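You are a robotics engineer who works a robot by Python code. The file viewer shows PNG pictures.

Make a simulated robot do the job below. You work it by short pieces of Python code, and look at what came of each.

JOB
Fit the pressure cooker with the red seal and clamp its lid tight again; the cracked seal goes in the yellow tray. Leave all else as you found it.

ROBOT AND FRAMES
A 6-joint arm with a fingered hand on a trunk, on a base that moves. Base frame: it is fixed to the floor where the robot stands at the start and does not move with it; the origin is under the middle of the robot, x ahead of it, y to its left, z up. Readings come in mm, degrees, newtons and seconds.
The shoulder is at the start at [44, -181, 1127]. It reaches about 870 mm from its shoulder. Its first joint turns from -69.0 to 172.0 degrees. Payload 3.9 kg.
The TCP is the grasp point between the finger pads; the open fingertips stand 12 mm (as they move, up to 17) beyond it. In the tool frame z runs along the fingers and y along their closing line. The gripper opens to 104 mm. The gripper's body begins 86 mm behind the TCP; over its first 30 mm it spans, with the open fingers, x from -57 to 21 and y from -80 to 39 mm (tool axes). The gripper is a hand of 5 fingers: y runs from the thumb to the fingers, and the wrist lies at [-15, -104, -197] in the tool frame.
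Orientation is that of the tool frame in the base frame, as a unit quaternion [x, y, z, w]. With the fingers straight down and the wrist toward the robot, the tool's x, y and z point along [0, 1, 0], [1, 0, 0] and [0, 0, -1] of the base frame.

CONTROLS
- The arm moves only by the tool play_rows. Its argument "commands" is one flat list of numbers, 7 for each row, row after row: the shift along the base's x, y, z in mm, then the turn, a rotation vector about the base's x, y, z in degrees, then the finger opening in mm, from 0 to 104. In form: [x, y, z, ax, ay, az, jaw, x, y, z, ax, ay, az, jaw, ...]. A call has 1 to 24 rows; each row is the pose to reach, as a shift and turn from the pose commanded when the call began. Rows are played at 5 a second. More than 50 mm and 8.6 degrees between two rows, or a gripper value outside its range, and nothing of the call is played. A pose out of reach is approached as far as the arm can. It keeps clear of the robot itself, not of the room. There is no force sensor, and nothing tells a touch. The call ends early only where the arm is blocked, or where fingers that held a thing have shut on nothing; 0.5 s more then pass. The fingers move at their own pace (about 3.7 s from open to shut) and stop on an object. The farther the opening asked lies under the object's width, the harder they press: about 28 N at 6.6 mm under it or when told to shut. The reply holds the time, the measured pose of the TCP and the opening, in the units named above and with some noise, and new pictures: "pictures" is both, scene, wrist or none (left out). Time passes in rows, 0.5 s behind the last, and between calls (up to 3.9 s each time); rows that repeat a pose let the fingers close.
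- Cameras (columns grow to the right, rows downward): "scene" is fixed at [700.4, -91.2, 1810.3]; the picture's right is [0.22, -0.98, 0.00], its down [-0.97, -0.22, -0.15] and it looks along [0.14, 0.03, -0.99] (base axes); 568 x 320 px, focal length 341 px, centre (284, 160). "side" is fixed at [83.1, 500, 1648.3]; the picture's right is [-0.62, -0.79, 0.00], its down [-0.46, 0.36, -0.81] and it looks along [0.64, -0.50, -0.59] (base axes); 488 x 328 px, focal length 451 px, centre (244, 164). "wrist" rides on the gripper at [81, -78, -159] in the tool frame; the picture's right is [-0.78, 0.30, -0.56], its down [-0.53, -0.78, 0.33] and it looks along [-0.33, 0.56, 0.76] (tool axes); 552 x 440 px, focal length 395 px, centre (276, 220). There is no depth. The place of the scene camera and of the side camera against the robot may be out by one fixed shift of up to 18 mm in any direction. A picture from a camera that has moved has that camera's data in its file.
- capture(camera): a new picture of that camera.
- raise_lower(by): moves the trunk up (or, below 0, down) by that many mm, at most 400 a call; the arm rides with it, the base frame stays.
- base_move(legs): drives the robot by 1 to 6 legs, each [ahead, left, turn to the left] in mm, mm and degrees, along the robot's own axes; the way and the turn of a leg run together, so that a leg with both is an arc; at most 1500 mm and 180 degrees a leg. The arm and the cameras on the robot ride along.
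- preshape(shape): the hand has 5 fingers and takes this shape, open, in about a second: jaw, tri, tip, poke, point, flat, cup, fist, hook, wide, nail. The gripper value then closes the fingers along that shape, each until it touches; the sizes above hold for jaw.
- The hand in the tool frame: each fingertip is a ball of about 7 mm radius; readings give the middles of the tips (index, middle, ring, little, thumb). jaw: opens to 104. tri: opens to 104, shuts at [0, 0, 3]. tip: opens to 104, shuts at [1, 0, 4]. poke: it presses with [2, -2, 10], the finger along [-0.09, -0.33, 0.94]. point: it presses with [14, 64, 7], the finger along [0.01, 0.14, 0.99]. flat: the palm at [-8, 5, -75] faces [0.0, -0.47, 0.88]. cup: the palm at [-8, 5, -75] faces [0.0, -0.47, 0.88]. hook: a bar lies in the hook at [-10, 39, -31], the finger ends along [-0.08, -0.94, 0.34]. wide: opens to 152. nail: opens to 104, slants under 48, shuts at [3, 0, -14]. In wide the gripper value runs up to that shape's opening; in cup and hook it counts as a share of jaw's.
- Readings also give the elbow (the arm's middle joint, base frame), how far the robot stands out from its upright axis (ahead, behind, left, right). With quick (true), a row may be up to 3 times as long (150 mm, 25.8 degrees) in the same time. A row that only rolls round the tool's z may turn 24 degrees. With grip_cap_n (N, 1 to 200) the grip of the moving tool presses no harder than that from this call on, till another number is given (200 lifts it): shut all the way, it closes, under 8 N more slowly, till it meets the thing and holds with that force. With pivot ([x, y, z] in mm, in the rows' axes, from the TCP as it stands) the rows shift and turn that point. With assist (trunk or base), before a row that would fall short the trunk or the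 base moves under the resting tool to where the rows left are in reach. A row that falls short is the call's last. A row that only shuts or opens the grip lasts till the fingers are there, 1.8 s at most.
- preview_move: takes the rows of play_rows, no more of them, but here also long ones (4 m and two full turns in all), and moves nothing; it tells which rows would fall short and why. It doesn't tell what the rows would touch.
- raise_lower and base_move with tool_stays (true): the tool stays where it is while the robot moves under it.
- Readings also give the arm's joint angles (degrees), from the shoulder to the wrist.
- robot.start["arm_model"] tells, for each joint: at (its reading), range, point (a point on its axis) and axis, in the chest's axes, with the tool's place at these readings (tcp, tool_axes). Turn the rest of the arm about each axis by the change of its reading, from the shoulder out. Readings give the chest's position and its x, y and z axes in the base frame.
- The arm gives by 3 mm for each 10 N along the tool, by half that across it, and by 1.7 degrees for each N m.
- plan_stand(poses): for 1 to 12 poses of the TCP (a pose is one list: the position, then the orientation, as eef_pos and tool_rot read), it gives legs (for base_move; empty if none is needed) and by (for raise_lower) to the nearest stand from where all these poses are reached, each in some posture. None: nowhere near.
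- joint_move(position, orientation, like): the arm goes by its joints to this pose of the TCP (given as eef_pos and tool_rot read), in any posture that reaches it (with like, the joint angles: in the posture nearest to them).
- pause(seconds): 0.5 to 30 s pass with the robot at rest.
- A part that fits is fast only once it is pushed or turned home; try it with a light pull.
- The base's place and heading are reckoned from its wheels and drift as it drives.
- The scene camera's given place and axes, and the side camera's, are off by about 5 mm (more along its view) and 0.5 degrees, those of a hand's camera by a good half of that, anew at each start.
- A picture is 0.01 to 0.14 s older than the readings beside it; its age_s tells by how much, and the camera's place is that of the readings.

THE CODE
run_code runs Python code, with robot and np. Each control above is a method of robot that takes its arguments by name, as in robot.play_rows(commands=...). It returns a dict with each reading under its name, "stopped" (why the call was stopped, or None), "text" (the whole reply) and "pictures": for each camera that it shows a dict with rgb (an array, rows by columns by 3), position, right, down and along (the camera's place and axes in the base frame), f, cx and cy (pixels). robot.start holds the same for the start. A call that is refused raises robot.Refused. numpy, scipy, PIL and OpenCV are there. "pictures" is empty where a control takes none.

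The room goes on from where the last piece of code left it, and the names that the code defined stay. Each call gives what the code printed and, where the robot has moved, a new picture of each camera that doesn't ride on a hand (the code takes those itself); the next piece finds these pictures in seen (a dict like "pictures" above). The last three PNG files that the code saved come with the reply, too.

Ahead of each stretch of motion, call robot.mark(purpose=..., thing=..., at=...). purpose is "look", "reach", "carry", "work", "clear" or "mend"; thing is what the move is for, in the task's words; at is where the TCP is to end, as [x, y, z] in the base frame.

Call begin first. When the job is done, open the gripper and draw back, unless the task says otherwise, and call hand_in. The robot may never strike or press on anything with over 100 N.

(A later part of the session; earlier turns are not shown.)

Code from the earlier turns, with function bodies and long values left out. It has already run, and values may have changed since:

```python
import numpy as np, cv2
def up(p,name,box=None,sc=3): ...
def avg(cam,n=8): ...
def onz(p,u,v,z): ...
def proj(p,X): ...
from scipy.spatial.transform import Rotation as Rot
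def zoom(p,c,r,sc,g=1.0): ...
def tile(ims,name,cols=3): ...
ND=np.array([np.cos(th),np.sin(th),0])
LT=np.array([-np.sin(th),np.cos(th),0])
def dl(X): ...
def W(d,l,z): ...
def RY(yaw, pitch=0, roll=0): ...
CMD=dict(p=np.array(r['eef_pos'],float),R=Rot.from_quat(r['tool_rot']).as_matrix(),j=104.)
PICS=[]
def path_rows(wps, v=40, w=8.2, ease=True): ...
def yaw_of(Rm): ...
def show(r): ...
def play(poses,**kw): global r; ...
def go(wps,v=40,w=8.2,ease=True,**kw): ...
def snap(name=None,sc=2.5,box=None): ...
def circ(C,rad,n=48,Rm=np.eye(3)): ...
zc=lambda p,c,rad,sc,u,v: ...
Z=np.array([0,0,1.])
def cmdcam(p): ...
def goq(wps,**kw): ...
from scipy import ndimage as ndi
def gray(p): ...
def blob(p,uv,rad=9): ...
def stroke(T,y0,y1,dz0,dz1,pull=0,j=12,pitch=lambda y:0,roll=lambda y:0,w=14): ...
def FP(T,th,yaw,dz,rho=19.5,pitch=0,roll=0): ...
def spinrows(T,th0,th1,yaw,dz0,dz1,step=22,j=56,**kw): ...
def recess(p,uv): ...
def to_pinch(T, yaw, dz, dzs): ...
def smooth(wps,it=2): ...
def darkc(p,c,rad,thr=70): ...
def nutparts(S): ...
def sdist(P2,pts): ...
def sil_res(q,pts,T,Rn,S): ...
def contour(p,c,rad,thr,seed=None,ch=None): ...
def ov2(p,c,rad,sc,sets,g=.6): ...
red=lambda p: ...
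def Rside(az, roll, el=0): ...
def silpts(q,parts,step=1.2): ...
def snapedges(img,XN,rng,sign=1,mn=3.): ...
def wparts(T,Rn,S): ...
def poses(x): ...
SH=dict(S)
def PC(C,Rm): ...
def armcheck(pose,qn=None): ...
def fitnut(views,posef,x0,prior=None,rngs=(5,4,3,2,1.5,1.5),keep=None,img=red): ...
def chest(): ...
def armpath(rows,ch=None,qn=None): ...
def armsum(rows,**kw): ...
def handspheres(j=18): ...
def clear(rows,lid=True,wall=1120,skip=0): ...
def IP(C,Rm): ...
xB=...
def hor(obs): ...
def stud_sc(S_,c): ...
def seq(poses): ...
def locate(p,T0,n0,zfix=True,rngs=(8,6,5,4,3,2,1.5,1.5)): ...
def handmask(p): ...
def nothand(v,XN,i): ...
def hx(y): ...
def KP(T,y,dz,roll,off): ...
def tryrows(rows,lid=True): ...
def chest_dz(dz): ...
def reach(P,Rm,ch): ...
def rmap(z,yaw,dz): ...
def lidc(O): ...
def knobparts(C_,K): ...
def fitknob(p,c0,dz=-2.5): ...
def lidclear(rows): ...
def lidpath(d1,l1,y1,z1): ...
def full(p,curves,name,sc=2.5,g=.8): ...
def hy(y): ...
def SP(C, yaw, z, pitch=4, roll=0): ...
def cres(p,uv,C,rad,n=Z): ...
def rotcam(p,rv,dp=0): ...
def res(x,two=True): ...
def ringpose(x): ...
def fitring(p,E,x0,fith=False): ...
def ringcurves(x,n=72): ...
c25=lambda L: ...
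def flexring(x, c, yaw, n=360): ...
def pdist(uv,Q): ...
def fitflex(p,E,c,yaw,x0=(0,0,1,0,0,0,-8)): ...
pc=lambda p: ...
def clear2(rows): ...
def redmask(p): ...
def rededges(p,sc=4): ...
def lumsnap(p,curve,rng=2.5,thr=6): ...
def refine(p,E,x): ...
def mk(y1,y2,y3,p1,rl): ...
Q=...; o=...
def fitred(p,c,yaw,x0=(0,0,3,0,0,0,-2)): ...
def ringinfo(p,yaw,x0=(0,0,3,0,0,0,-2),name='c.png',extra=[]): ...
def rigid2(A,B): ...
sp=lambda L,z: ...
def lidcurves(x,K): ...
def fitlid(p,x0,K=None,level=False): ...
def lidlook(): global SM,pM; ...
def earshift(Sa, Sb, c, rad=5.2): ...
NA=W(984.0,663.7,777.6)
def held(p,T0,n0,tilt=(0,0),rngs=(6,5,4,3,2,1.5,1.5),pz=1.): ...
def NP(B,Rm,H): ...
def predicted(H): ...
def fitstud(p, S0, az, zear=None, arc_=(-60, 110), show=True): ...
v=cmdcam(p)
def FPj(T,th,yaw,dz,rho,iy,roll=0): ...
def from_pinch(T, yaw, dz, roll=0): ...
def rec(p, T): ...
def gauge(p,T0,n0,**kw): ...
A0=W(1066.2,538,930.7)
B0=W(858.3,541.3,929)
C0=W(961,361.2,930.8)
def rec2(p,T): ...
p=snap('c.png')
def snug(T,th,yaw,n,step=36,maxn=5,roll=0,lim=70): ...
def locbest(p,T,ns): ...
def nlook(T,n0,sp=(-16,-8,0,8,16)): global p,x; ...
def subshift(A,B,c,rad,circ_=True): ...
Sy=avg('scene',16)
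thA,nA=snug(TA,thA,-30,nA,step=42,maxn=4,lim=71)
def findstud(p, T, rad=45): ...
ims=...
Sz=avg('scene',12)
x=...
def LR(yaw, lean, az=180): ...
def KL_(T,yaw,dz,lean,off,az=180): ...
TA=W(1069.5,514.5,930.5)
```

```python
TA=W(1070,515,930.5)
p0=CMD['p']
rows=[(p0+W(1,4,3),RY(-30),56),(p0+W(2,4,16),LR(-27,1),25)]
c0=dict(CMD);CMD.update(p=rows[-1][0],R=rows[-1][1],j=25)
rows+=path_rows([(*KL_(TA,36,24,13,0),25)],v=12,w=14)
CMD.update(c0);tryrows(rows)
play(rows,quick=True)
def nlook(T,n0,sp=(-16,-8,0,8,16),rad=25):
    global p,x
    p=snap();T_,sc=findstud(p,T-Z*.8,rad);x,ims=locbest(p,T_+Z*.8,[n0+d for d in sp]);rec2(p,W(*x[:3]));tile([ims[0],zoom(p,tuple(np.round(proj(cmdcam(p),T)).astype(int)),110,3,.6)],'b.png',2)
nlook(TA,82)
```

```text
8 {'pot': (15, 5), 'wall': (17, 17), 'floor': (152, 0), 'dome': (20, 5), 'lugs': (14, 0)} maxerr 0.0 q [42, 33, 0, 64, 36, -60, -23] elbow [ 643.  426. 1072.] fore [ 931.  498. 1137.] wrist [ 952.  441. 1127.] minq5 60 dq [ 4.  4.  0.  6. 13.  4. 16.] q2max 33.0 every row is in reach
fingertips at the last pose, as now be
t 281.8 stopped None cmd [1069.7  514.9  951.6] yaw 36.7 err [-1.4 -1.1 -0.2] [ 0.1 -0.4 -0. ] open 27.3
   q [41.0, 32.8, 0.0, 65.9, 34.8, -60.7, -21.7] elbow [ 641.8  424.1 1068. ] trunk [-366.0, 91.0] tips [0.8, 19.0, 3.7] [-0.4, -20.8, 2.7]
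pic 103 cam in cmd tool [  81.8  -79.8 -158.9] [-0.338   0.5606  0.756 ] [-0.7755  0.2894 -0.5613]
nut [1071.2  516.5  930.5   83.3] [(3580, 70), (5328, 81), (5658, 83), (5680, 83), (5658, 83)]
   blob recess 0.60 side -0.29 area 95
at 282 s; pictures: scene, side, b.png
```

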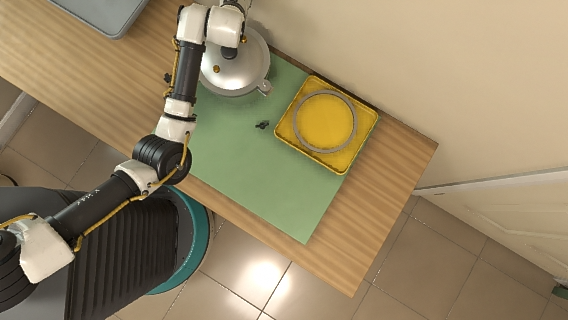

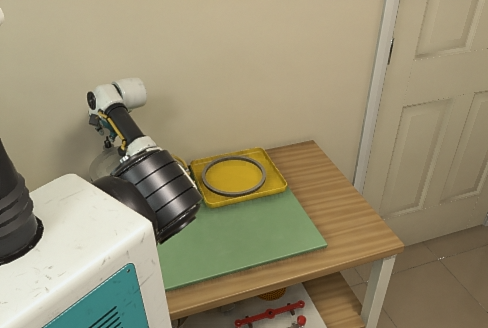

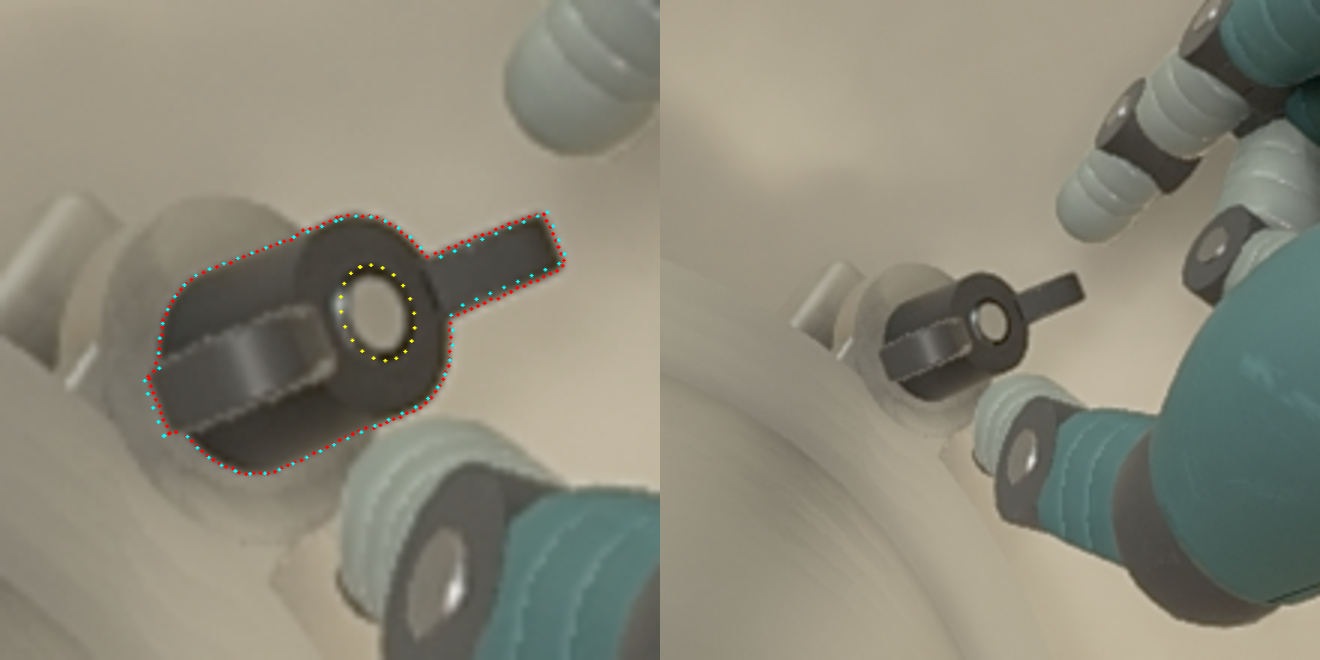

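```python
TA=W(1071.0,516.2,930.5)
rows=[(*KL_(TA,y,dz,13,off),25) for y,dz,off in((36,17,0),(35,9,0),(31,5.5,0),(24,5.5,.5),(17,5.5,1.5),(10,5.5,2.6),(3,5.5,3.5))]
play(rows);nlook(TA,78)
```

```text
t 283.6 stopped None cmd [1070.4  519.4  933.1] yaw 3.1 err [-0.5 -1.8  0.5] [-0.1 -0.1 -0.1] open 22.0
   q [37.9, 24.8, 0.0, 66.0, 2.9, -56.9, 21.1] elbow [ 620.9  459.7 1041.1] trunk [-366.0, 91.0] tips [1.3, 14.7, 3.4] [-4.0, -17.8, 2.1]
pic 104 cam in cmd tool [  80.7  -79.1 -158.3] [-0.3358  0.5565  0.76  ] [-0.7761  0.2938 -0.5579]
nut [1071.8  517.3  930.5   70.2] [(3533, 63), (3540, 64), (4125, 70), (2614, 88), (2608, 88)]
   blob recess 0.96 side -0.18 area 117
at 284 s; pictures: scene, side, b.png
```

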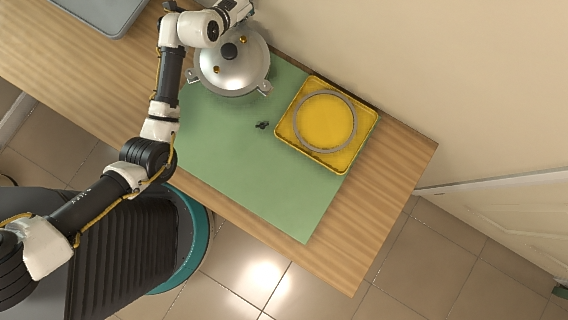

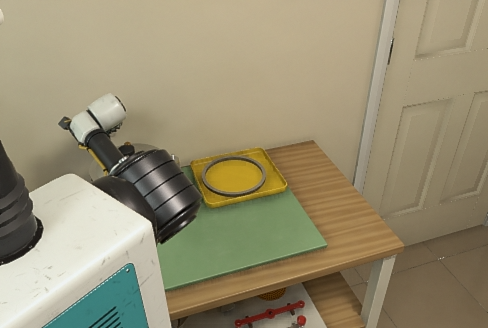

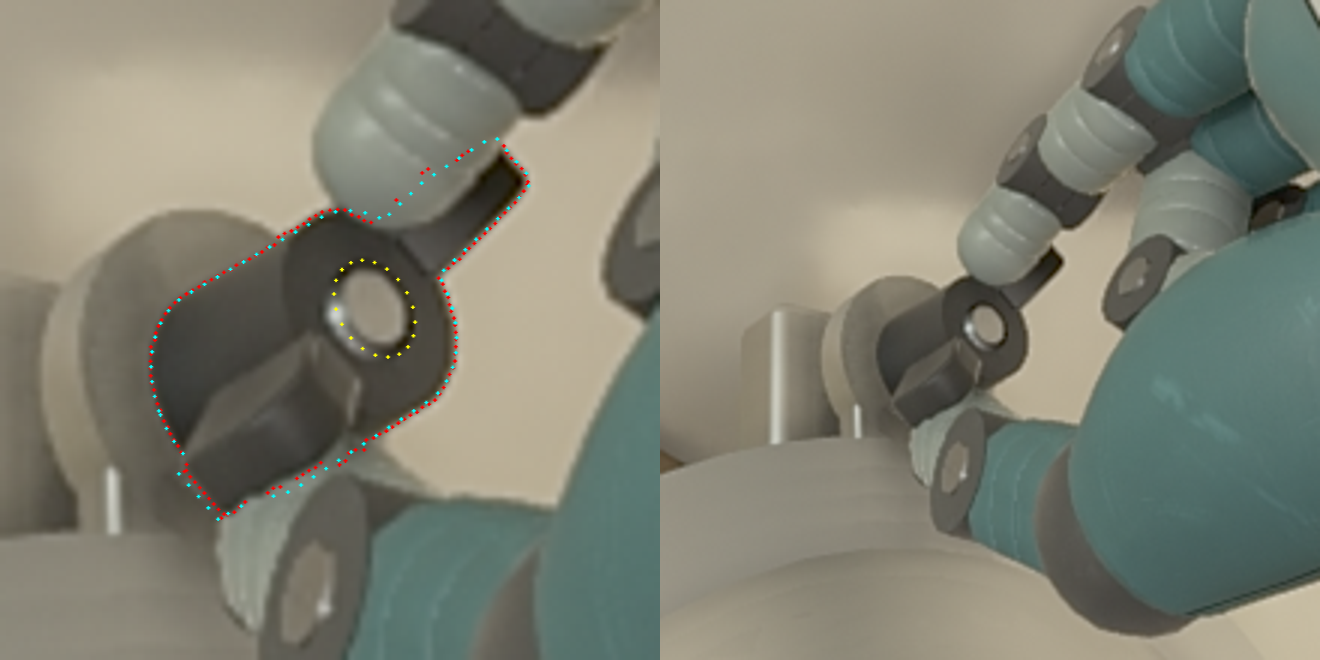

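```python
rows=[(*KL_(TA,y,dz,13,off),25) for y,dz,off in((-3,5.5,3.7),(-9,5.5,4.0),(-15,5.5,4.3))]
play(rows);nlook(TA,60)
```

```text
t 284.9 stopped None cmd [1071.6  520.   933.1] yaw -15.4 err [ 0.3 -1.2 -0.2] [-0.1 -0.1 -0.5] open 25.6
   q [40.5, 20.7, 0.0, 61.2, -12.7, -60.2, 42.6] elbow [ 624.3  487.6 1043.7] trunk [-366.0, 91.0] tips [0.5, 16.5, 2.7] [-4.4, -19.5, 2.3]
pic 105 cam in cmd tool [  80.4  -77.7 -158.1] [-0.3346  0.5569  0.7602] [-0.7775  0.2927 -0.5566]
nut [1072.1  517.   930.5   53.8] [(4652, 54), (4654, 54), (4656, 54), (4653, 54), (2945, 73)]
   blob recess 0.89 side 0.34 area 118
at 285 s; pictures: scene, side, b.png
```

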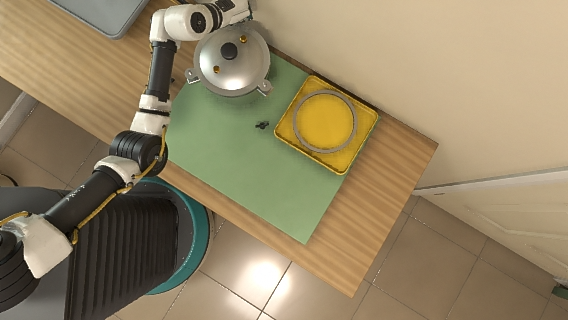

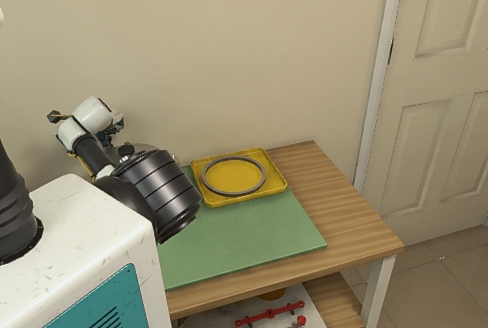

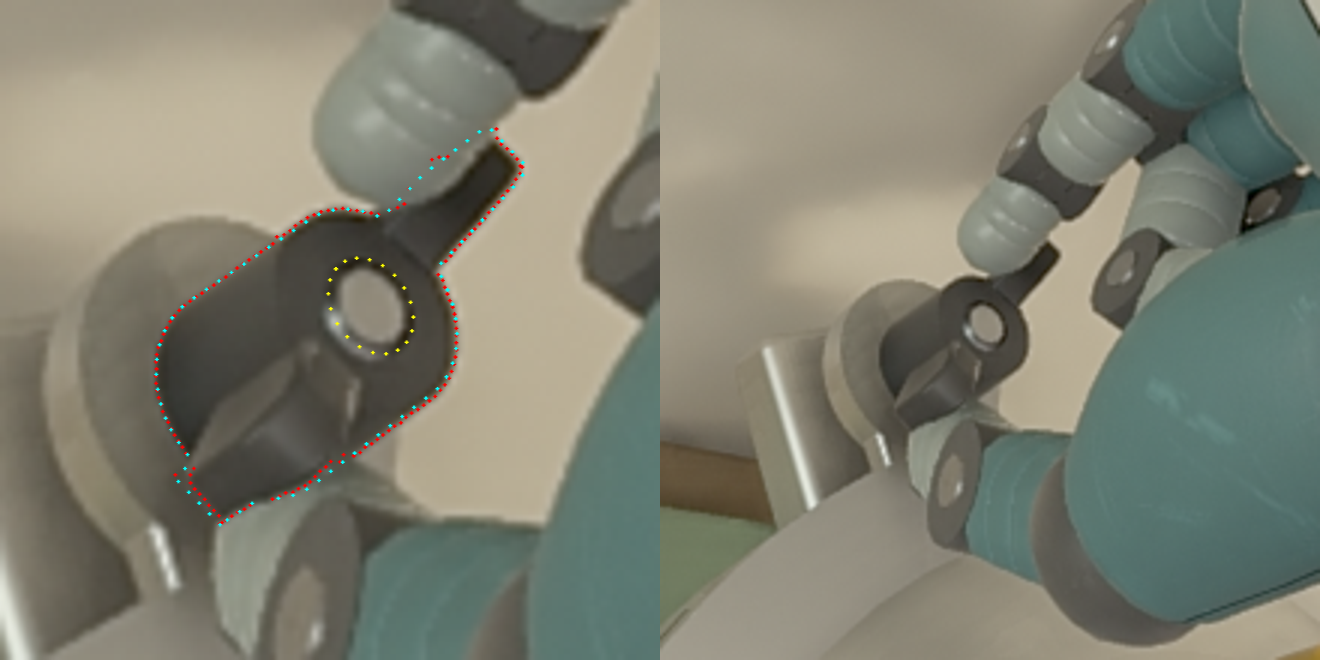

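```python
Sw=avg('scene',16)
for nm,c,rad in(('earB',(189,73),6),('earC',(264,86),6),('valve',(216,69),6),('lugB',(191,83),3),('lugC',(265,94),3),('flange',(230,95),6),('nutC',(262,125),8)):
    print(nm,subshift(Sz,Sw,c,rad))
tile([zoom(q,c,16,14,.8) for q in(Sy,Sz,Sw) for c in((192,78),(229,92),(264,86))],'a.png',3)
up(PICS[105],'c.png',None,2.5)
```

```text
earB [0.08 0.07]
earC [-0.06 -0.17]
valve [-0.02 -0.05]
lugB [0.05 0.01]
lugC [ 0. -0.]
flange [ 0.18 -0.03]
nutC [ 0.   -0.03]
at 285 s; pictures: a.png, c.png
```

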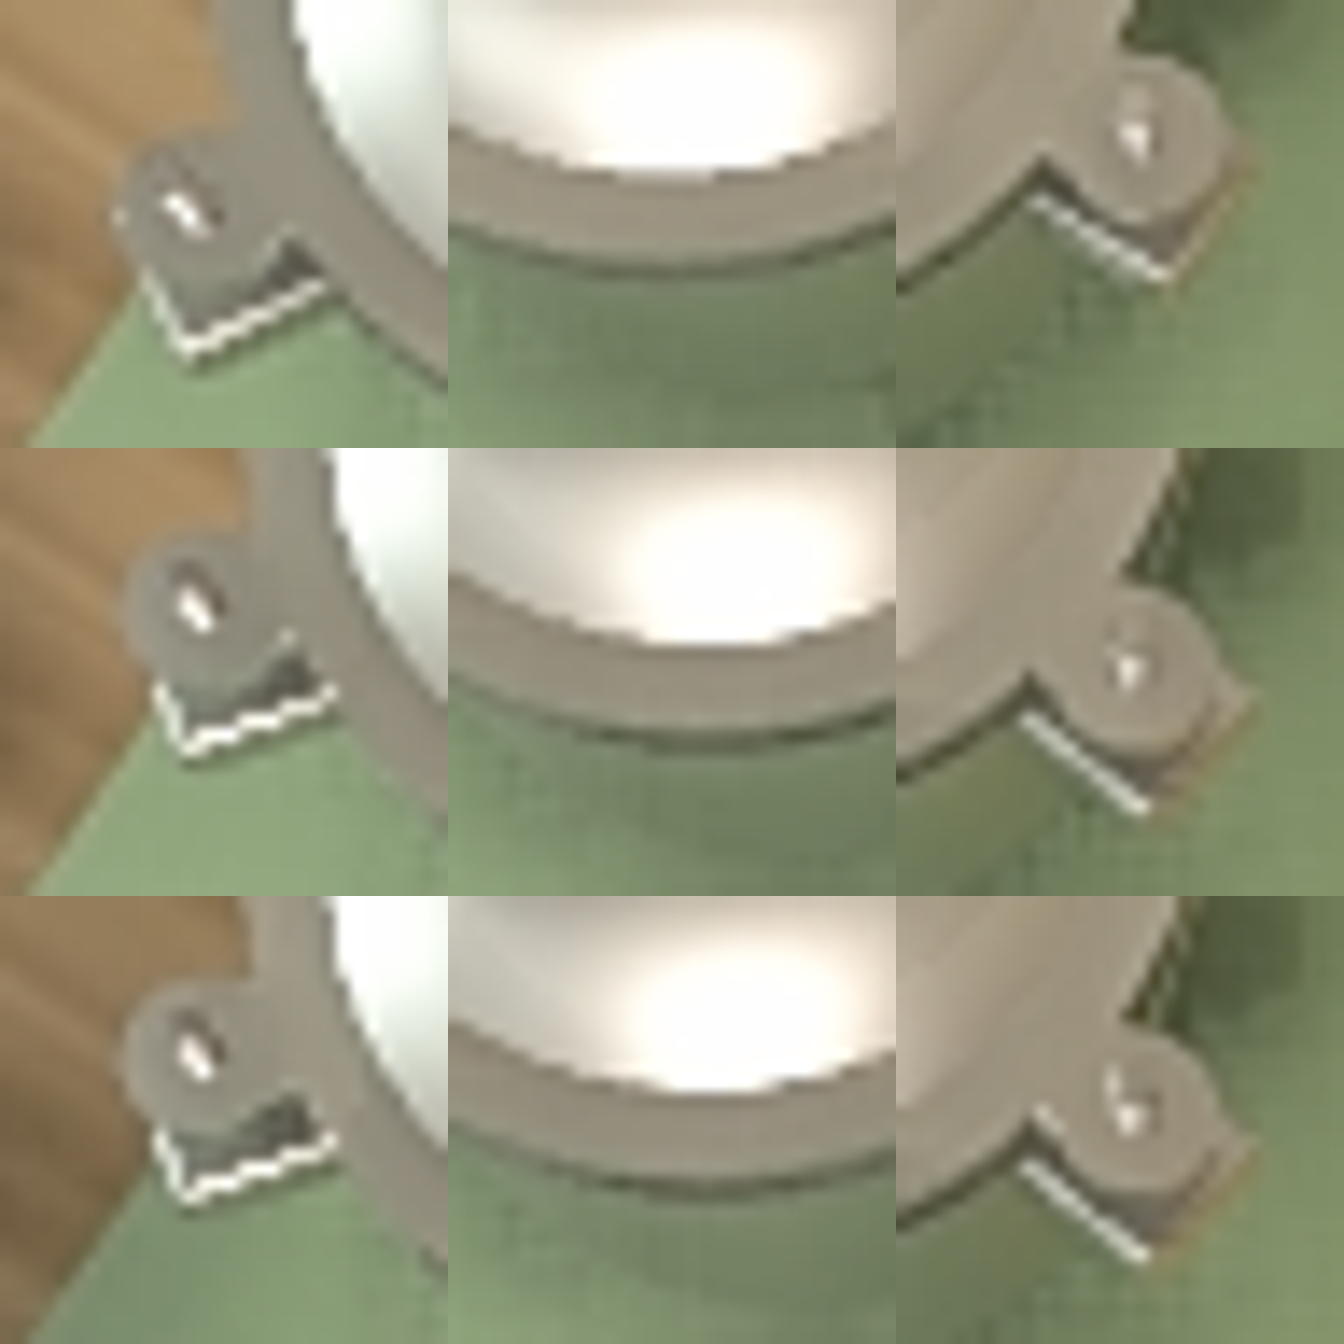

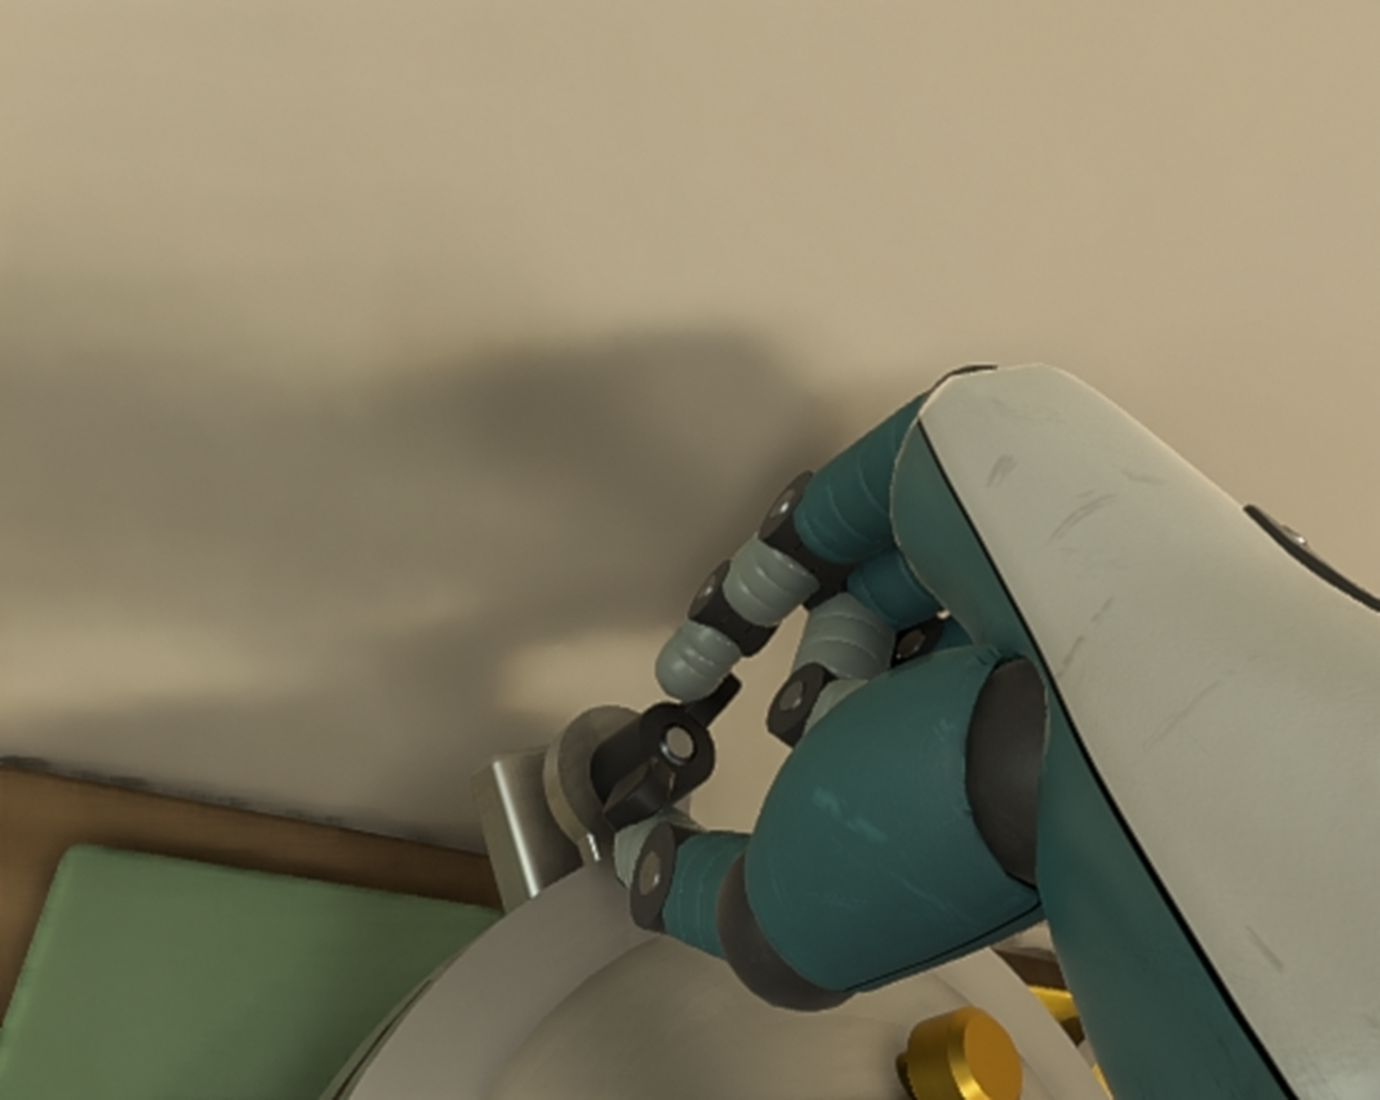

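```python
rows=[(*KL_(TA,y,dz,13,off),25) for y,dz,off in((-21,5.5,4.0),(-27,5.5,4.0),(-33,5.5,4.2))]
play(rows);nlook(TA,44)
Sv=avg('scene',16)
for nm,c,rad in(('earB',(189,73),6),('earC',(264,86),6),('valve',(216,69),6),('lugB',(191,83),3),('lugC',(265,94),3),('flange',(230,95),6)):
    print(nm,subshift(Sw,Sv,c,rad))
```

```text
t 286.0 stopped None cmd [1072.7  519.3  933. ] yaw -33.7 err [-0.8 -0.5  0.5] [-0.2 -0.2 -0.1] open 21.2
   q [45.1, 17.4, 0.0, 53.1, -24.7, -65.4, 62.0] elbow [ 631.6  509.5 1053.1] trunk [-366.0, 91.0] tips [0.1, 16.9, 3.7] [-5.2, -18.6, 2.7]
pic 106 cam in cmd tool [  79.8  -79.4 -157.9] [-0.3351  0.5607  0.7571] [-0.7754  0.2925 -0.5598]
nut [1071.9  517.2  930.5   35.4] [(4943, 35), (4976, 35), (4942, 35), (2899, 53), (2626, 61)]
   blob recess 0.71 side -0.13 area 117
earB [-0.1  -0.12]
earC [ 0.02 -0.02]
valve [-0.12 -0.21]
lugB [-0.   -0.01]
lugC [-0.02 -0.01]
flange [ 0.26 -0.02]
at 286 s; pictures: scene, side, b.png
```

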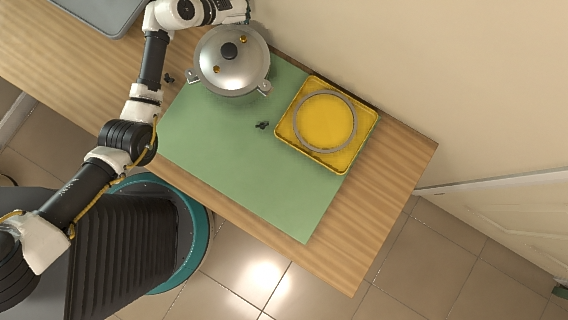

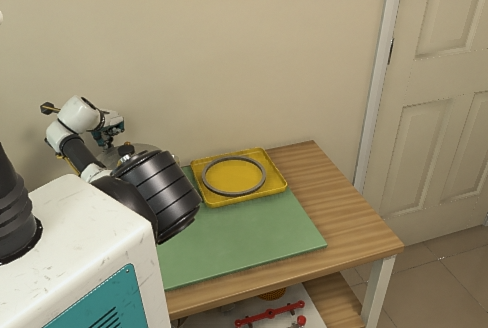

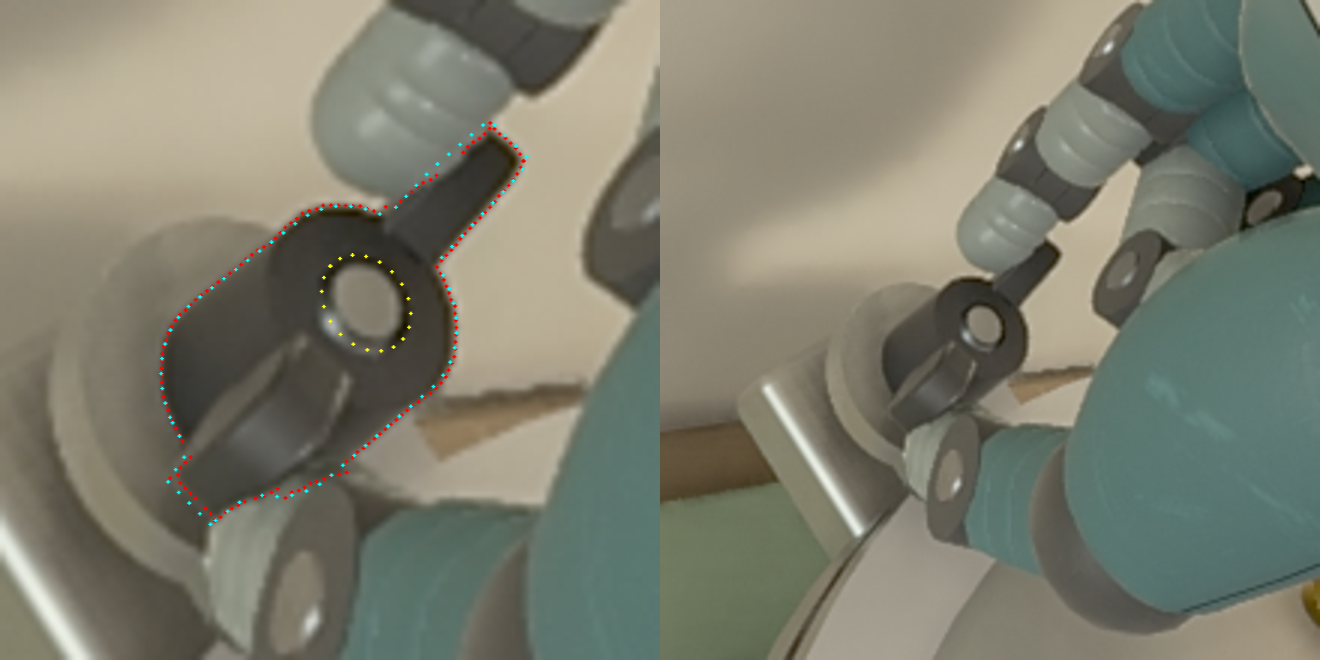

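```python
def scshift(c_old,c_new,z):return dl(onz(Sv,*c_new,z))-dl(onz(Sv,*c_old,z))
dB=scshift(zc(0,(192,78),16,14,182,210)[1:],zc(0,(192,78),16,14,196,1056-896)[1:],921);dC=scshift(zc(0,(264,86),16,14,1135-896,133)[1:],zc(0,(264,86),16,14,1128-896,1118-896)[1:],917);print(dB,dC)
ST=dict(A=W(1071.5,516.8,930.3),B=W(858.6+dB[0],541.2+dB[1],929.5),C=W(961.2+dC[0],360.8+dC[1],930.3))
OC=sum(ST.values())/3*[1,1,0];PCEN=OC.copy();print(dl(OC),{k:(dl(v),np.linalg.norm((v-OC)[:2]).round(1),np.degrees(np.arctan2((v-OC)@LT,(v-OC)@ND)).round(1)) for k,v in ST.items()})
def clear(rows,lid=True,skip=''):
    best={}
    for pp,Rm,j in rows:
        H=np.r_[handspheres(max(j,15)),[[20+f*65,-72-13*f,-155-13*f,12] for f in np.linspace(0,1,6)]];X=pp+H[:,:3]@Rm.T;rr=H[:,3]
        cyl=lambda C,R_,z0,z1:np.hypot(np.maximum(np.linalg.norm((X-C)[:,:2],axis=1)-R_,0),np.maximum(np.maximum(X[:,2]-z1,z0-X[:,2]),0))-rr
        D=dict(pot=np.minimum(cyl(OC,92,770,898),cyl(OC,106,880,912)),dome=np.min([cyl(OC,22,900,968),cyl(OC,64,900,938),cyl(OC,80,900,920)],0),stud=np.min([cyl(s,4 if k not in ON else 22,880,931 if k not in ON else 937) for k,s in ST.items() if k not in skip],0),lug=np.min([np.minimum(cyl(s,22,872,890),cyl(s,16.5,905,912)) for s in ST.values()],0),wall=1119-X@ND-rr,floor=X[:,2]-rr-np.where((X@LT<608+rr)&(X@ND>630-rr),772,759))
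        for k,v in D.items():
            if k not in best or v.min()<best[k][0]:best[k]=(round(float(v.min())),int(v.argmin()))
    return best
ON='A'
RB=Rside(*xB[3:]);TB=W(*xB[:3]);GB=TB-RB[:,2]*(SH['h']-3);print('grip',dl(GB),'axis',dl(RB[:,2]*100))
for rl,pt in((-5,-8),(0,-8),(5,-10),(10,-12)):
    ps=[(*PC(GB+Z*.5,RY(78,pt,rl)),32)];print(rl,pt,clear(ps),armsum(ps))
for yw in(60,70,80,90):
  for rl in(-80,-90):
    ps=[(*PC(ST['B']-Z*9,RY(yw,0,rl)),18)];print(yw,rl,clear(ps,skip='B'),armsum(ps,qn=np.array([-20,20,0,120,90,-40,-90.])))
```

```text
[10.   3.4  0. ] [-16.1  -8.5   0. ]
[961.7 471.2   0. ] {'A': (array([1071.5,  516.8,  930.3]), np.float64(118.8), np.float64(22.5)), 'B': (array([868.6, 544.6, 929.5]), np.float64(118.6), np.float64(141.8)), 'C': (array([945.1, 352.3, 930.3]), np.float64(120.1), np.float64(-98.0))}
grip [837.5 663.5 767.3] axis [ 97.8 -20.4  -3.2]
-5 -8 {'pot': (55, 25), 'dome': (72, 26), 'stud': (31, 26), 'lug': (30, 25), 'wall': (225, 17), 'floor': (-2, 0)} maxerr 0.0 q [21, 10, 0, 82, 29, -79, -50] elbow [522. 493. 966.] fore [ 787.  639. 1000.] wrist [820. 590. 981.] minq5 79
0 -8 {'pot': (44, 25), 'dome': (59, 26), 'stud': (20, 26), 'lug': (22, 25), 'wall': (218, 17), 'floor': (-2, 0)} maxerr 0.0 q [24, 12, 0, 79, 33, -82, -48] elbow [537. 493. 974.] fore [ 805.  634. 1003.] wrist [837. 587. 981.] minq5 82
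5 -10 {'pot': (37, 25), 'dome': (50, 26), 'stud': (16, 26), 'lug': (21, 25), 'wall': (210, 17), 'floor': (-3, 0)} maxerr 0.0 q [27, 12, 0, 73, 34, -85, -47] elbow [554. 502. 985.] fore [ 826.  638. 1005.] wrist [855. 590. 981.] minq5 85
10 -12 {'pot': (31, 25), 'dome': (42, 26), 'stud': (16, 26), 'lug': (22, 25), 'wall': (195, 26), 'floor': (-4, 0)} maxerr 0.0 q [31, 12, 0, 66, 35, -87, -46] elbow [571. 511. 998.] fore [ 846.  642. 1005.] wrist [874. 593. 980.] minq5 87
60 -80 {'pot': (7, 5), 'dome': (30, 5), 'stud': (169, 0), 'lug': (1, 5), 'wall': (234, 0), 'floor': (70, 27)} maxerr 0.0 q [-9, 10, 0, 101, -60, -27, -12] elbow [381. 408. 936.] fore [638. 570. 912.] wrist [648. 552. 970.] minq5 27
60 -90 {'pot': (7, 5), 'dome': (30, 5), 'stud': (169, 0), 'lug': (1, 5), 'wall': (234, 0), 'floor': (39, 27)} maxerr 0.0 q [-10, 14, 0, 94, -90, -26, 16] elbow [390. 385. 942.] fore [645. 538. 877.] wrist [643. 554. 936.] minq5 26
70 -80 {'pot': (5, 5), 'dome': (27, 5), 'stud': (172, 0), 'lug': (1, 5), 'wall': (237, 0), 'floor': (70, 27)} maxerr 0.0 q [-13, 17, 0, 103, -52, -19, -14] elbow [384. 364. 948.] fore [636. 531. 913.] wrist [650. 513. 970.] minq5 19
70 -90 {'pot': (5, 5), 'dome': (27, 5), 'stud': (172, 0), 'lug': (1, 5), 'wall': (237, 0), 'floor': (39, 27)} maxerr 0.0 q [-13, 24, 0, 95, -97, -19, 32] elbow [402. 332. 962.] fore [654. 484. 883.] wrist [645. 515. 936.] minq5 19
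80 -80 {'pot': (3, 5), 'dome': (25, 5), 'stud': (175, 0), 'lug': (1, 5), 'wall': (240, 0), 'floor': (70, 27)} maxerr 0.0 q [-16, 28, 0, 102, -58, -9, 2] elbow [403. 309. 974.] fore [650. 476. 910.] wrist [659. 476. 970.] minq5 9
80 -90 {'pot': (3, 5), 'dome': (25, 5), 'stud': (175, 0), 'lug': (1, 5), 'wall': (240, 0), 'floor': (39, 27)} maxerr 52.9 q [-16, 16, 0, 106, -6, -3, -69] elbow [366. 363. 948.] fore [616. 532. 913.] wrist [650. 486. 935.] minq5 3
90 -80 {'pot': (2, 5), 'dome': (22, 5), 'stud': (172, 6), 'lug': (1, 5), 'wall': (242, 0), 'floor': (70, 27)} maxerr 0.0 q [-19, 30, 0, 108, -7, -5, -49] elbow [401. 294. 983.] fore [640. 477. 935.] wrist [674. 440. 970.] minq5 5
90 -90 {'pot': (2, 5), 'dome': (22, 5), 'stud': (172, 6), 'lug': (1, 5), 'wall': (242, 0), 'floor': (39, 27)} maxerr 15.5 q [-18, 25, 0, 104, 1, 6, -67] elbow [386. 316. 969.] fore [631. 487. 910.] wrist [668. 444. 933.] minq5 6
at 286 s; pictures: none, as the robot has not moved
```

```python
RG=RY(78,-8,-2);GB=TB-RB[:,2]*(SH['h']-2.4)
pre=[(*KL_(TA,-24,6,13,1.5),25),(*KL_(TA,-17,9,13,0),25),(*KL_(TA,-12,24,12,0),25)]
c0=dict(CMD);CMD.update(p=pre[-1][0],R=pre[-1][1],j=25)
wp=[(TA+W(-10,15,62),LR(-2,8),25,25),(W(950,660,975),RY(40),32),(*PC(GB+W(5,18,125),RY(72,-6,-2)),32),(*PC(GB+Z*60,RG),32,28),(*PC(GB+Z*32,RG),32,16)]
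rows=pre+path_rows(smooth(wp),w=8.2);CMD.update(c0)
tryrows(rows);print(clear(rows[3:]))
qg=armpath(rows)[-1][0]
CMD.update(p=PC(GB,RG)[0],R=RG,j=0)
wp2=[(*PC(GB+Z*40,RG),0,14),(*PC(W(835,655,890),RY(64,-4,-25)),0),(*PC(W(845,610,975),RY(52,0,-65)),0),(*PC(ST['B']+W(-4,6,48),RY(50,0,-88)),0,20),(*PC(ST['B']+Z*22,RY(50,0,-93)),0,12)]
r2=path_rows(smooth(wp2));CMD.update(c0);o=armpath(r2,qn=qg);Q=np.array([v[0] for v in o]);print(len(r2),max(v[1] for v in o),Q.min(0).round(),Q.max(0).round(),np.abs(np.diff(Q,axis=0)).max(0).round(),clear(r2))
```

```text
Traceback (most recent call last):
  File "code154", line 6, in <module>
    tryrows(rows);print(clear(rows[3:]))
    ~~~~~~~^^^^^^
  File "code72", line 3, in tryrows
    o=armpath(rows);print(len(rows),clear(rows,lid),armsum(rows),'dq',np.abs(np.diff([v[0] for v in o],axis=0)).max(0).round(),'q2max',max(v[0][1] for v in o).round(),robot.preview_move(commands=flat(rows[:24]))['text'][:60])
  File "code51", line 6, in armpath
    qq,e=ik(pp,Rm,qq,ch);x_,_,ps,axs=fk(qq,True);fa=ps[4]-axs[4]*61.5
         ~~^^^^^^^^^^^^^
  File "code4", line 28, in ik
    q[J]+=dq;q=np.clip(q,RG[:,0],RG[:,1])
               ~~~~~~~^^^^^^^^^^^^^^^^^^^
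ValueError: operands could not be broadcast together with shapes (7,) (3,) (3,)
at 286 s; pictures: none, as the robot has not moved
```

```python
RGB_=RG;RG=np.array(robot.start['arm_model']['range'])
tryrows(rows);print(clear(rows[3:]))
qg=armpath(rows)[-1][0]
c0=dict(CMD);CMD.update(p=PC(GB,RGB_)[0],R=RGB_,j=0)
wp2=[(*PC(GB+Z*40,RGB_),0,14),(*PC(W(835,655,890),RY(64,-4,-25)),0),(*PC(W(845,610,975),RY(52,0,-65)),0),(*PC(ST['B']+W(-4,6,48),RY(50,0,-88)),0,20),(*PC(ST['B']+Z*22,RY(50,0,-93)),0,12)]
r2=path_rows(smooth(wp2));CMD.update(c0);o=armpath(r2,qn=qg);Q=np.array([v[0] for v in o]);print(len(r2),max(v[1] for v in o),Q.min(0).round(),Q.max(0).round(),np.abs(np.diff(Q,axis=0)).max(0).round(),clear(r2));print(dl(CMD['p']))
```

```text
20 {'pot': (7, 5), 'dome': (14, 6), 'stud': (-8, 5), 'lug': (7, 5), 'wall': (13, 2), 'floor': (29, 0)} maxerr 0.0 q [23, 12, 0, 86, 31, -86, -46] elbow [534. 490. 972.] fore [ 795.  635. 1033.] wrist [ 829.  588. 1013.] minq5 61 dq [3. 2. 0. 5. 5. 5. 8.] q2max 23.0 every row is in reach
fingertips at the last pose, as now be
{'pot': (37, 5), 'dome': (30, 6), 'stud': (12, 5), 'lug': (37, 5), 'wall': (14, 2), 'floor': (29, 0)}
17 0.044757374757622106 [ -5. -11.   0.  81. -89. -86. -49.] [ 23.  12.   0. 114.  31. -35.   4.] [ 3.  5.  0.  9. 10.  8. 10.] {'pot': (35, 0), 'dome': (43, 0), 'stud': (16, 5), 'lug': (28, 25), 'wall': (221, 17), 'floor': (5, 0)}
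[1072.7  519.3  933. ]
at 286 s; pictures: scene, side
```

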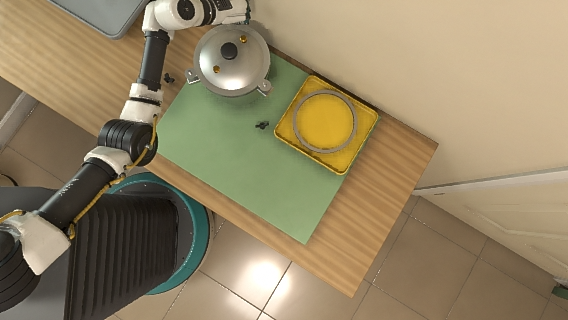

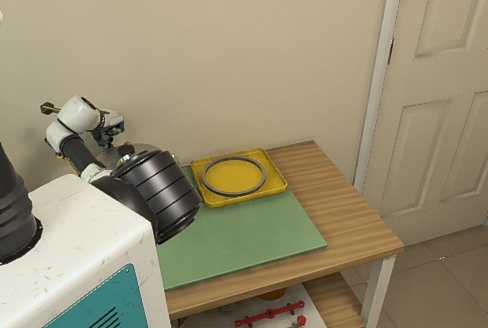

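```python
robot.mark(purpose='mend',thing='fallen near wing nut',at=PC(GB,RGB_)[0].tolist())
play(rows);p=snap('c.png');v=cmdcam(p)
xB2,ims=fitnut([v],lambda x,i:(W(*x[:3]),Rside(*x[3:])),xB,prior=[.02,.02,5,.05,.3,.3],rngs=(8,6,5,4,3,2,1.5,1.5),keep=nothand);ims[0].save('b.png');print(dl(onz(p,*proj(v,W(*xB2[:3])),xB2[2])))
for i in range(26,40):
    q=PICS[i];c=q['cmd'];print(i,dl(c['p']+c['R']@[.3,-.3,3.1]),round(yaw_of(c['R'])),dl(c['R'][:,2]*100),c['j'],q['r']['fingertips'][0],q['r']['fingertips'][4])
```

```text
Traceback (most recent call last):
  File "code156", line 2, in <module>
    play(rows);p=snap('c.png');v=cmdcam(p)
    ~~~~^^^^^^
  File "code15", line 39, in play
    r=robot.play_rows(commands=rows,**kw)
Refused: row 1 steps farther than a row can; nothing moved
at 286 s; pictures: scene, side
```

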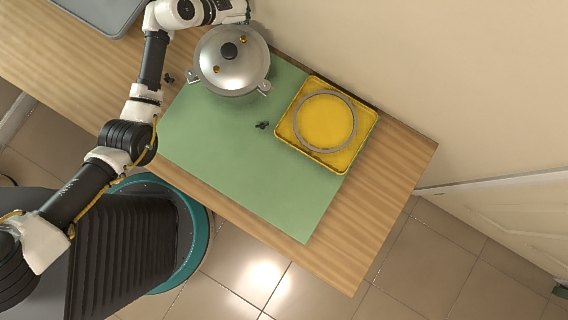

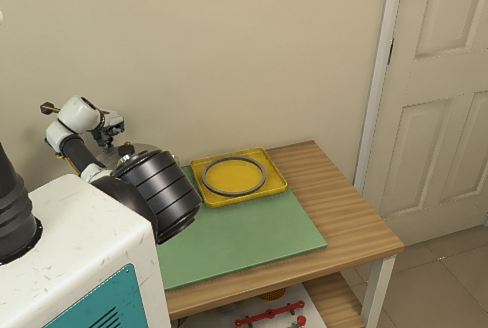

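```python
rows[0]=(*KL_(TA,-25,6,13,1.7),25)
play(rows);p=snap('c.png');v=cmdcam(p)
xB2,ims=fitnut([v],lambda x,i:(W(*x[:3]),Rside(*x[3:])),xB,prior=[.02,.02,5,.05,.3,.3],rngs=(8,6,5,4,3,2,1.5,1.5),keep=nothand);ims[0].save('b.png');print(dl(onz(p,*proj(v,W(*xB2[:3])),xB2[2])))
for i in range(26,40):
    q=PICS[i];c=q['cmd'];print(i,dl(c['p']+c['R']@[.3,-.3,3.1]),round(yaw_of(c['R'])),dl(c['R'][:,2]*100),c['j'],q['r']['fingertips'][0],q['r']['fingertips'][4])
```

```text
t 290.6 stopped None cmd [837.3 664.3 802.4] yaw 78.0 err [ 1.6  1.7 -1.7] [ 0.4 -0.2 -0.1] open 31.1
   q [22.5, 11.5, 0.0, 86.1, 31.2, -85.5, -45.9] elbow [534.5 490.4 971.6] trunk [-366.0, 91.0] tips [1.3, 22.0, 4.6] [-0.5, -24.1, 3.0]
pic 107 cam in cmd tool [  80.   -78.1 -155.9] [-0.3334  0.5614  0.7575] [-0.7771  0.2913 -0.5579]
fit [852.6, 659.0, 766.8, -12.2, -15.1, -2.2] n [153] med 0.11
[851.4 658.9 766.8]
26 [765. 572. 790.] 15 [   0.    0. -100.] 12 [1.2, 12.8, 3.2] [0.0, -13.1, 3.4]
27 [765. 572. 790.] 15 [   0.    0. -100.] 12 [1.2, 12.8, 3.2] [0.0, -13.1, 3.4]
28 [848.8 675.  798. ] 8 [ -5.7  40.3 -91.4] 40 [0.0, 27.1, 4.6] [0.6, -28.3, 2.6]
29 [856.5 665.5 769.9] 7 [ -5.   40.4 -91.4] 32 [-0.3, 22.8, 4.4] [-0.5, -22.8, 2.5]
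30 [856.5 663.5 768.9] 7 [ -5.   40.4 -91.4] 0 [0.6, 12.9, 5.0] [0.9, -15.3, 3.9]
31 [856.5 663.5 768.9] 7 [ -5.   40.4 -91.4] 0 [0.6, 12.9, 5.0] [0.9, -15.3, 3.9]
32 [850. 660. 773.] 80 [ 77.6 -13.7 -61.6] 0 [-0.2, 13.1, 4.4] [0.4, -15.6, 3.0]
33 [850. 660. 767.] 80 [ 77.6 -13.7 -61.6] 0 [-0.2, 13.1, 4.4] [0.2, -15.1, 3.1]
34 [850. 660. 767.] 80 [ 77.6 -13.7 -61.6] 46 [-0.5, 30.1, 3.9] [0.1, -36.6, 3.2]
35 [850. 660. 767.] 80 [ 77.6 -13.7 -61.6] 46 [-0.5, 30.1, 3.9] [0.1, -36.6, 3.2]
36 [859.6 652.3 794.9] 17 [ -3.1  10.  -99.5] 70 [0.1, 41.9, 4.2] [0.2, -43.1, 3.1]
37 [835.5 648.9 768. ] 14 [ -2.5  10.1 -99.5] 70 [0.1, 41.9, 4.2] [0.2, -43.1, 3.1]
38 [812.1 648.  785. ] 14 [ -2.5  10.1 -99.5] 70 [0.1, 41.9, 4.2] [0.2, -43.1, 3.1]
39 [812.1 648.  785. ] 14 [ -2.5  10.1 -99.5] 70 [0.1, 41.9, 4.2] [0.2, -43.1, 3.1]
at 291 s; pictures: scene, side, c.png, b.png
```

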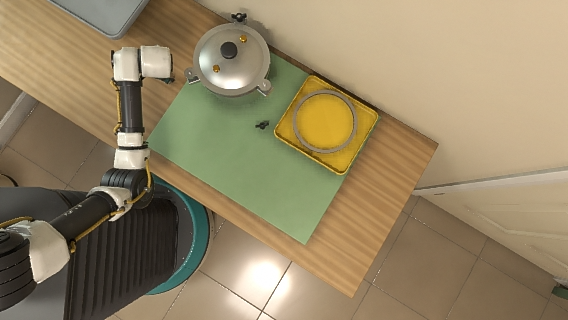

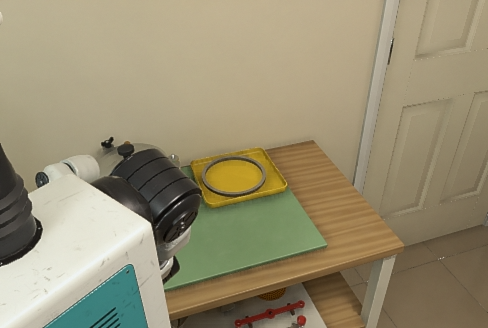

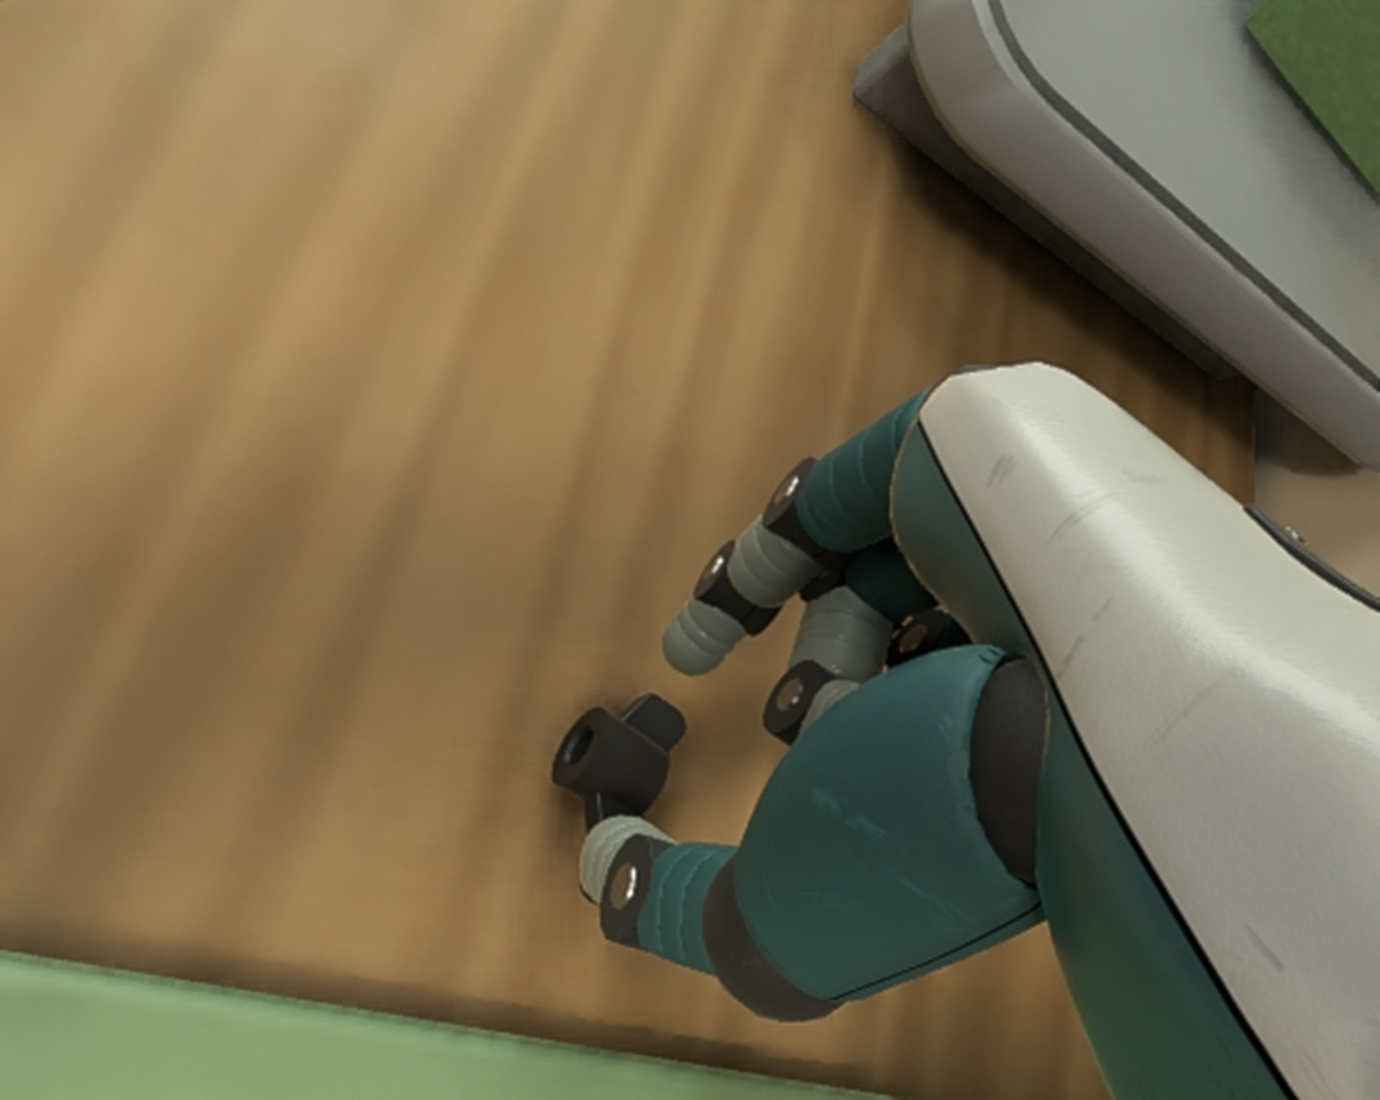

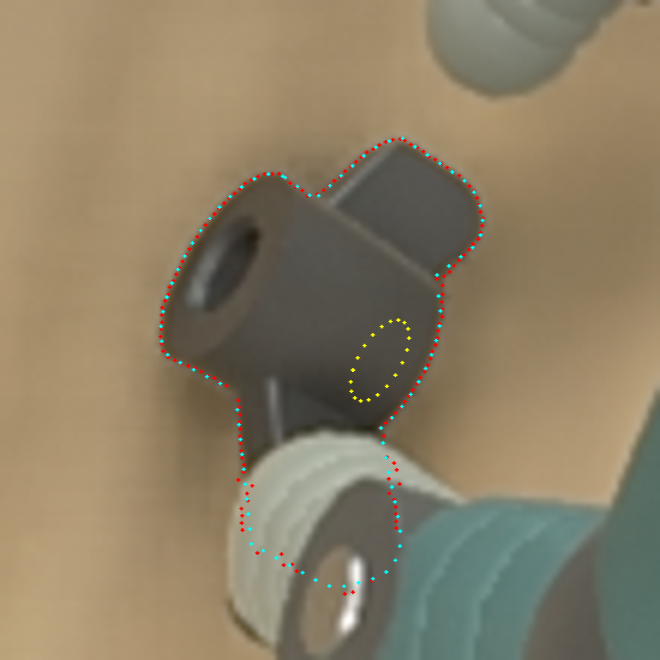

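```python
def side(p,x0,pz=.05):
    v=cmdcam(p);return fitnut([v],lambda x,i:(W(*x[:3]),Rside(*x[3:])),x0,prior=[.02,.02,pz,.05,.3,.3],rngs=(5,4,3,2,1.5,1.5),keep=nothand)
xf,_=side(p,xB2);locate(PICS[85],NA,-9,zfix=False)
xm=xB2.copy();xm[:3]=dl(onz(v,*proj(v,W(*xB2[:3])),768.3));RB=Rside(*xm[3:]);GB=W(*xm[:3])-RB[:,2]*(SH['h']-2.6);print(dl(GB))
go([(*PC(GB+Z*9,RGB_),32,12),(*PC(GB+Z*1.0,RGB_),32,5)]);p=snap();xf,ims=side(p,xm,1);tile([ims[0],zoom(p,(265,295),110,3,.6)],'b.png',2)
T_=W(*xf[:3]);R_=Rside(*xf[3:]);print('base in tool',(CMD['R'].T@(T_-R_[:,2]*SH['h']-CMD['p'])).round(1))
```

```text
fit [852.9, 659.1, 766.3, -12.2, -14.7, -2.5] n [154] med 0.11
fit [984.0, 663.7, 777.6, -8.4] n [175] med 0.11
   by reported camera [983.5 665.6 777.6]
[835.9 662.3 768.9]
t 291.9 stopped None cmd [836.2 663.  773. ] yaw 78.0 err [0.1 1.5 1.3] [ 0.5 -0.4 -0.2] open 31.7
   q [21.7, 11.1, 0.0, 82.5, 31.2, -81.5, -48.1] elbow [527.7 490.5 970.9] trunk [-366.0, 91.0] tips [0.7, 21.5, 4.4] [-0.5, -24.1, 3.0]
pic 108 cam in cmd tool [  81.2  -79.2 -160.7] [-0.3358  0.5619  0.7559] [-0.7759  0.29   -0.5602]
fit [853.3, 659.3, 764.2, -12.1, -16.0, -2.1] n [142] med 0.12
base in tool [1.6 1.1 8. ]
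at 292 s; pictures: scene, side, b.png
```

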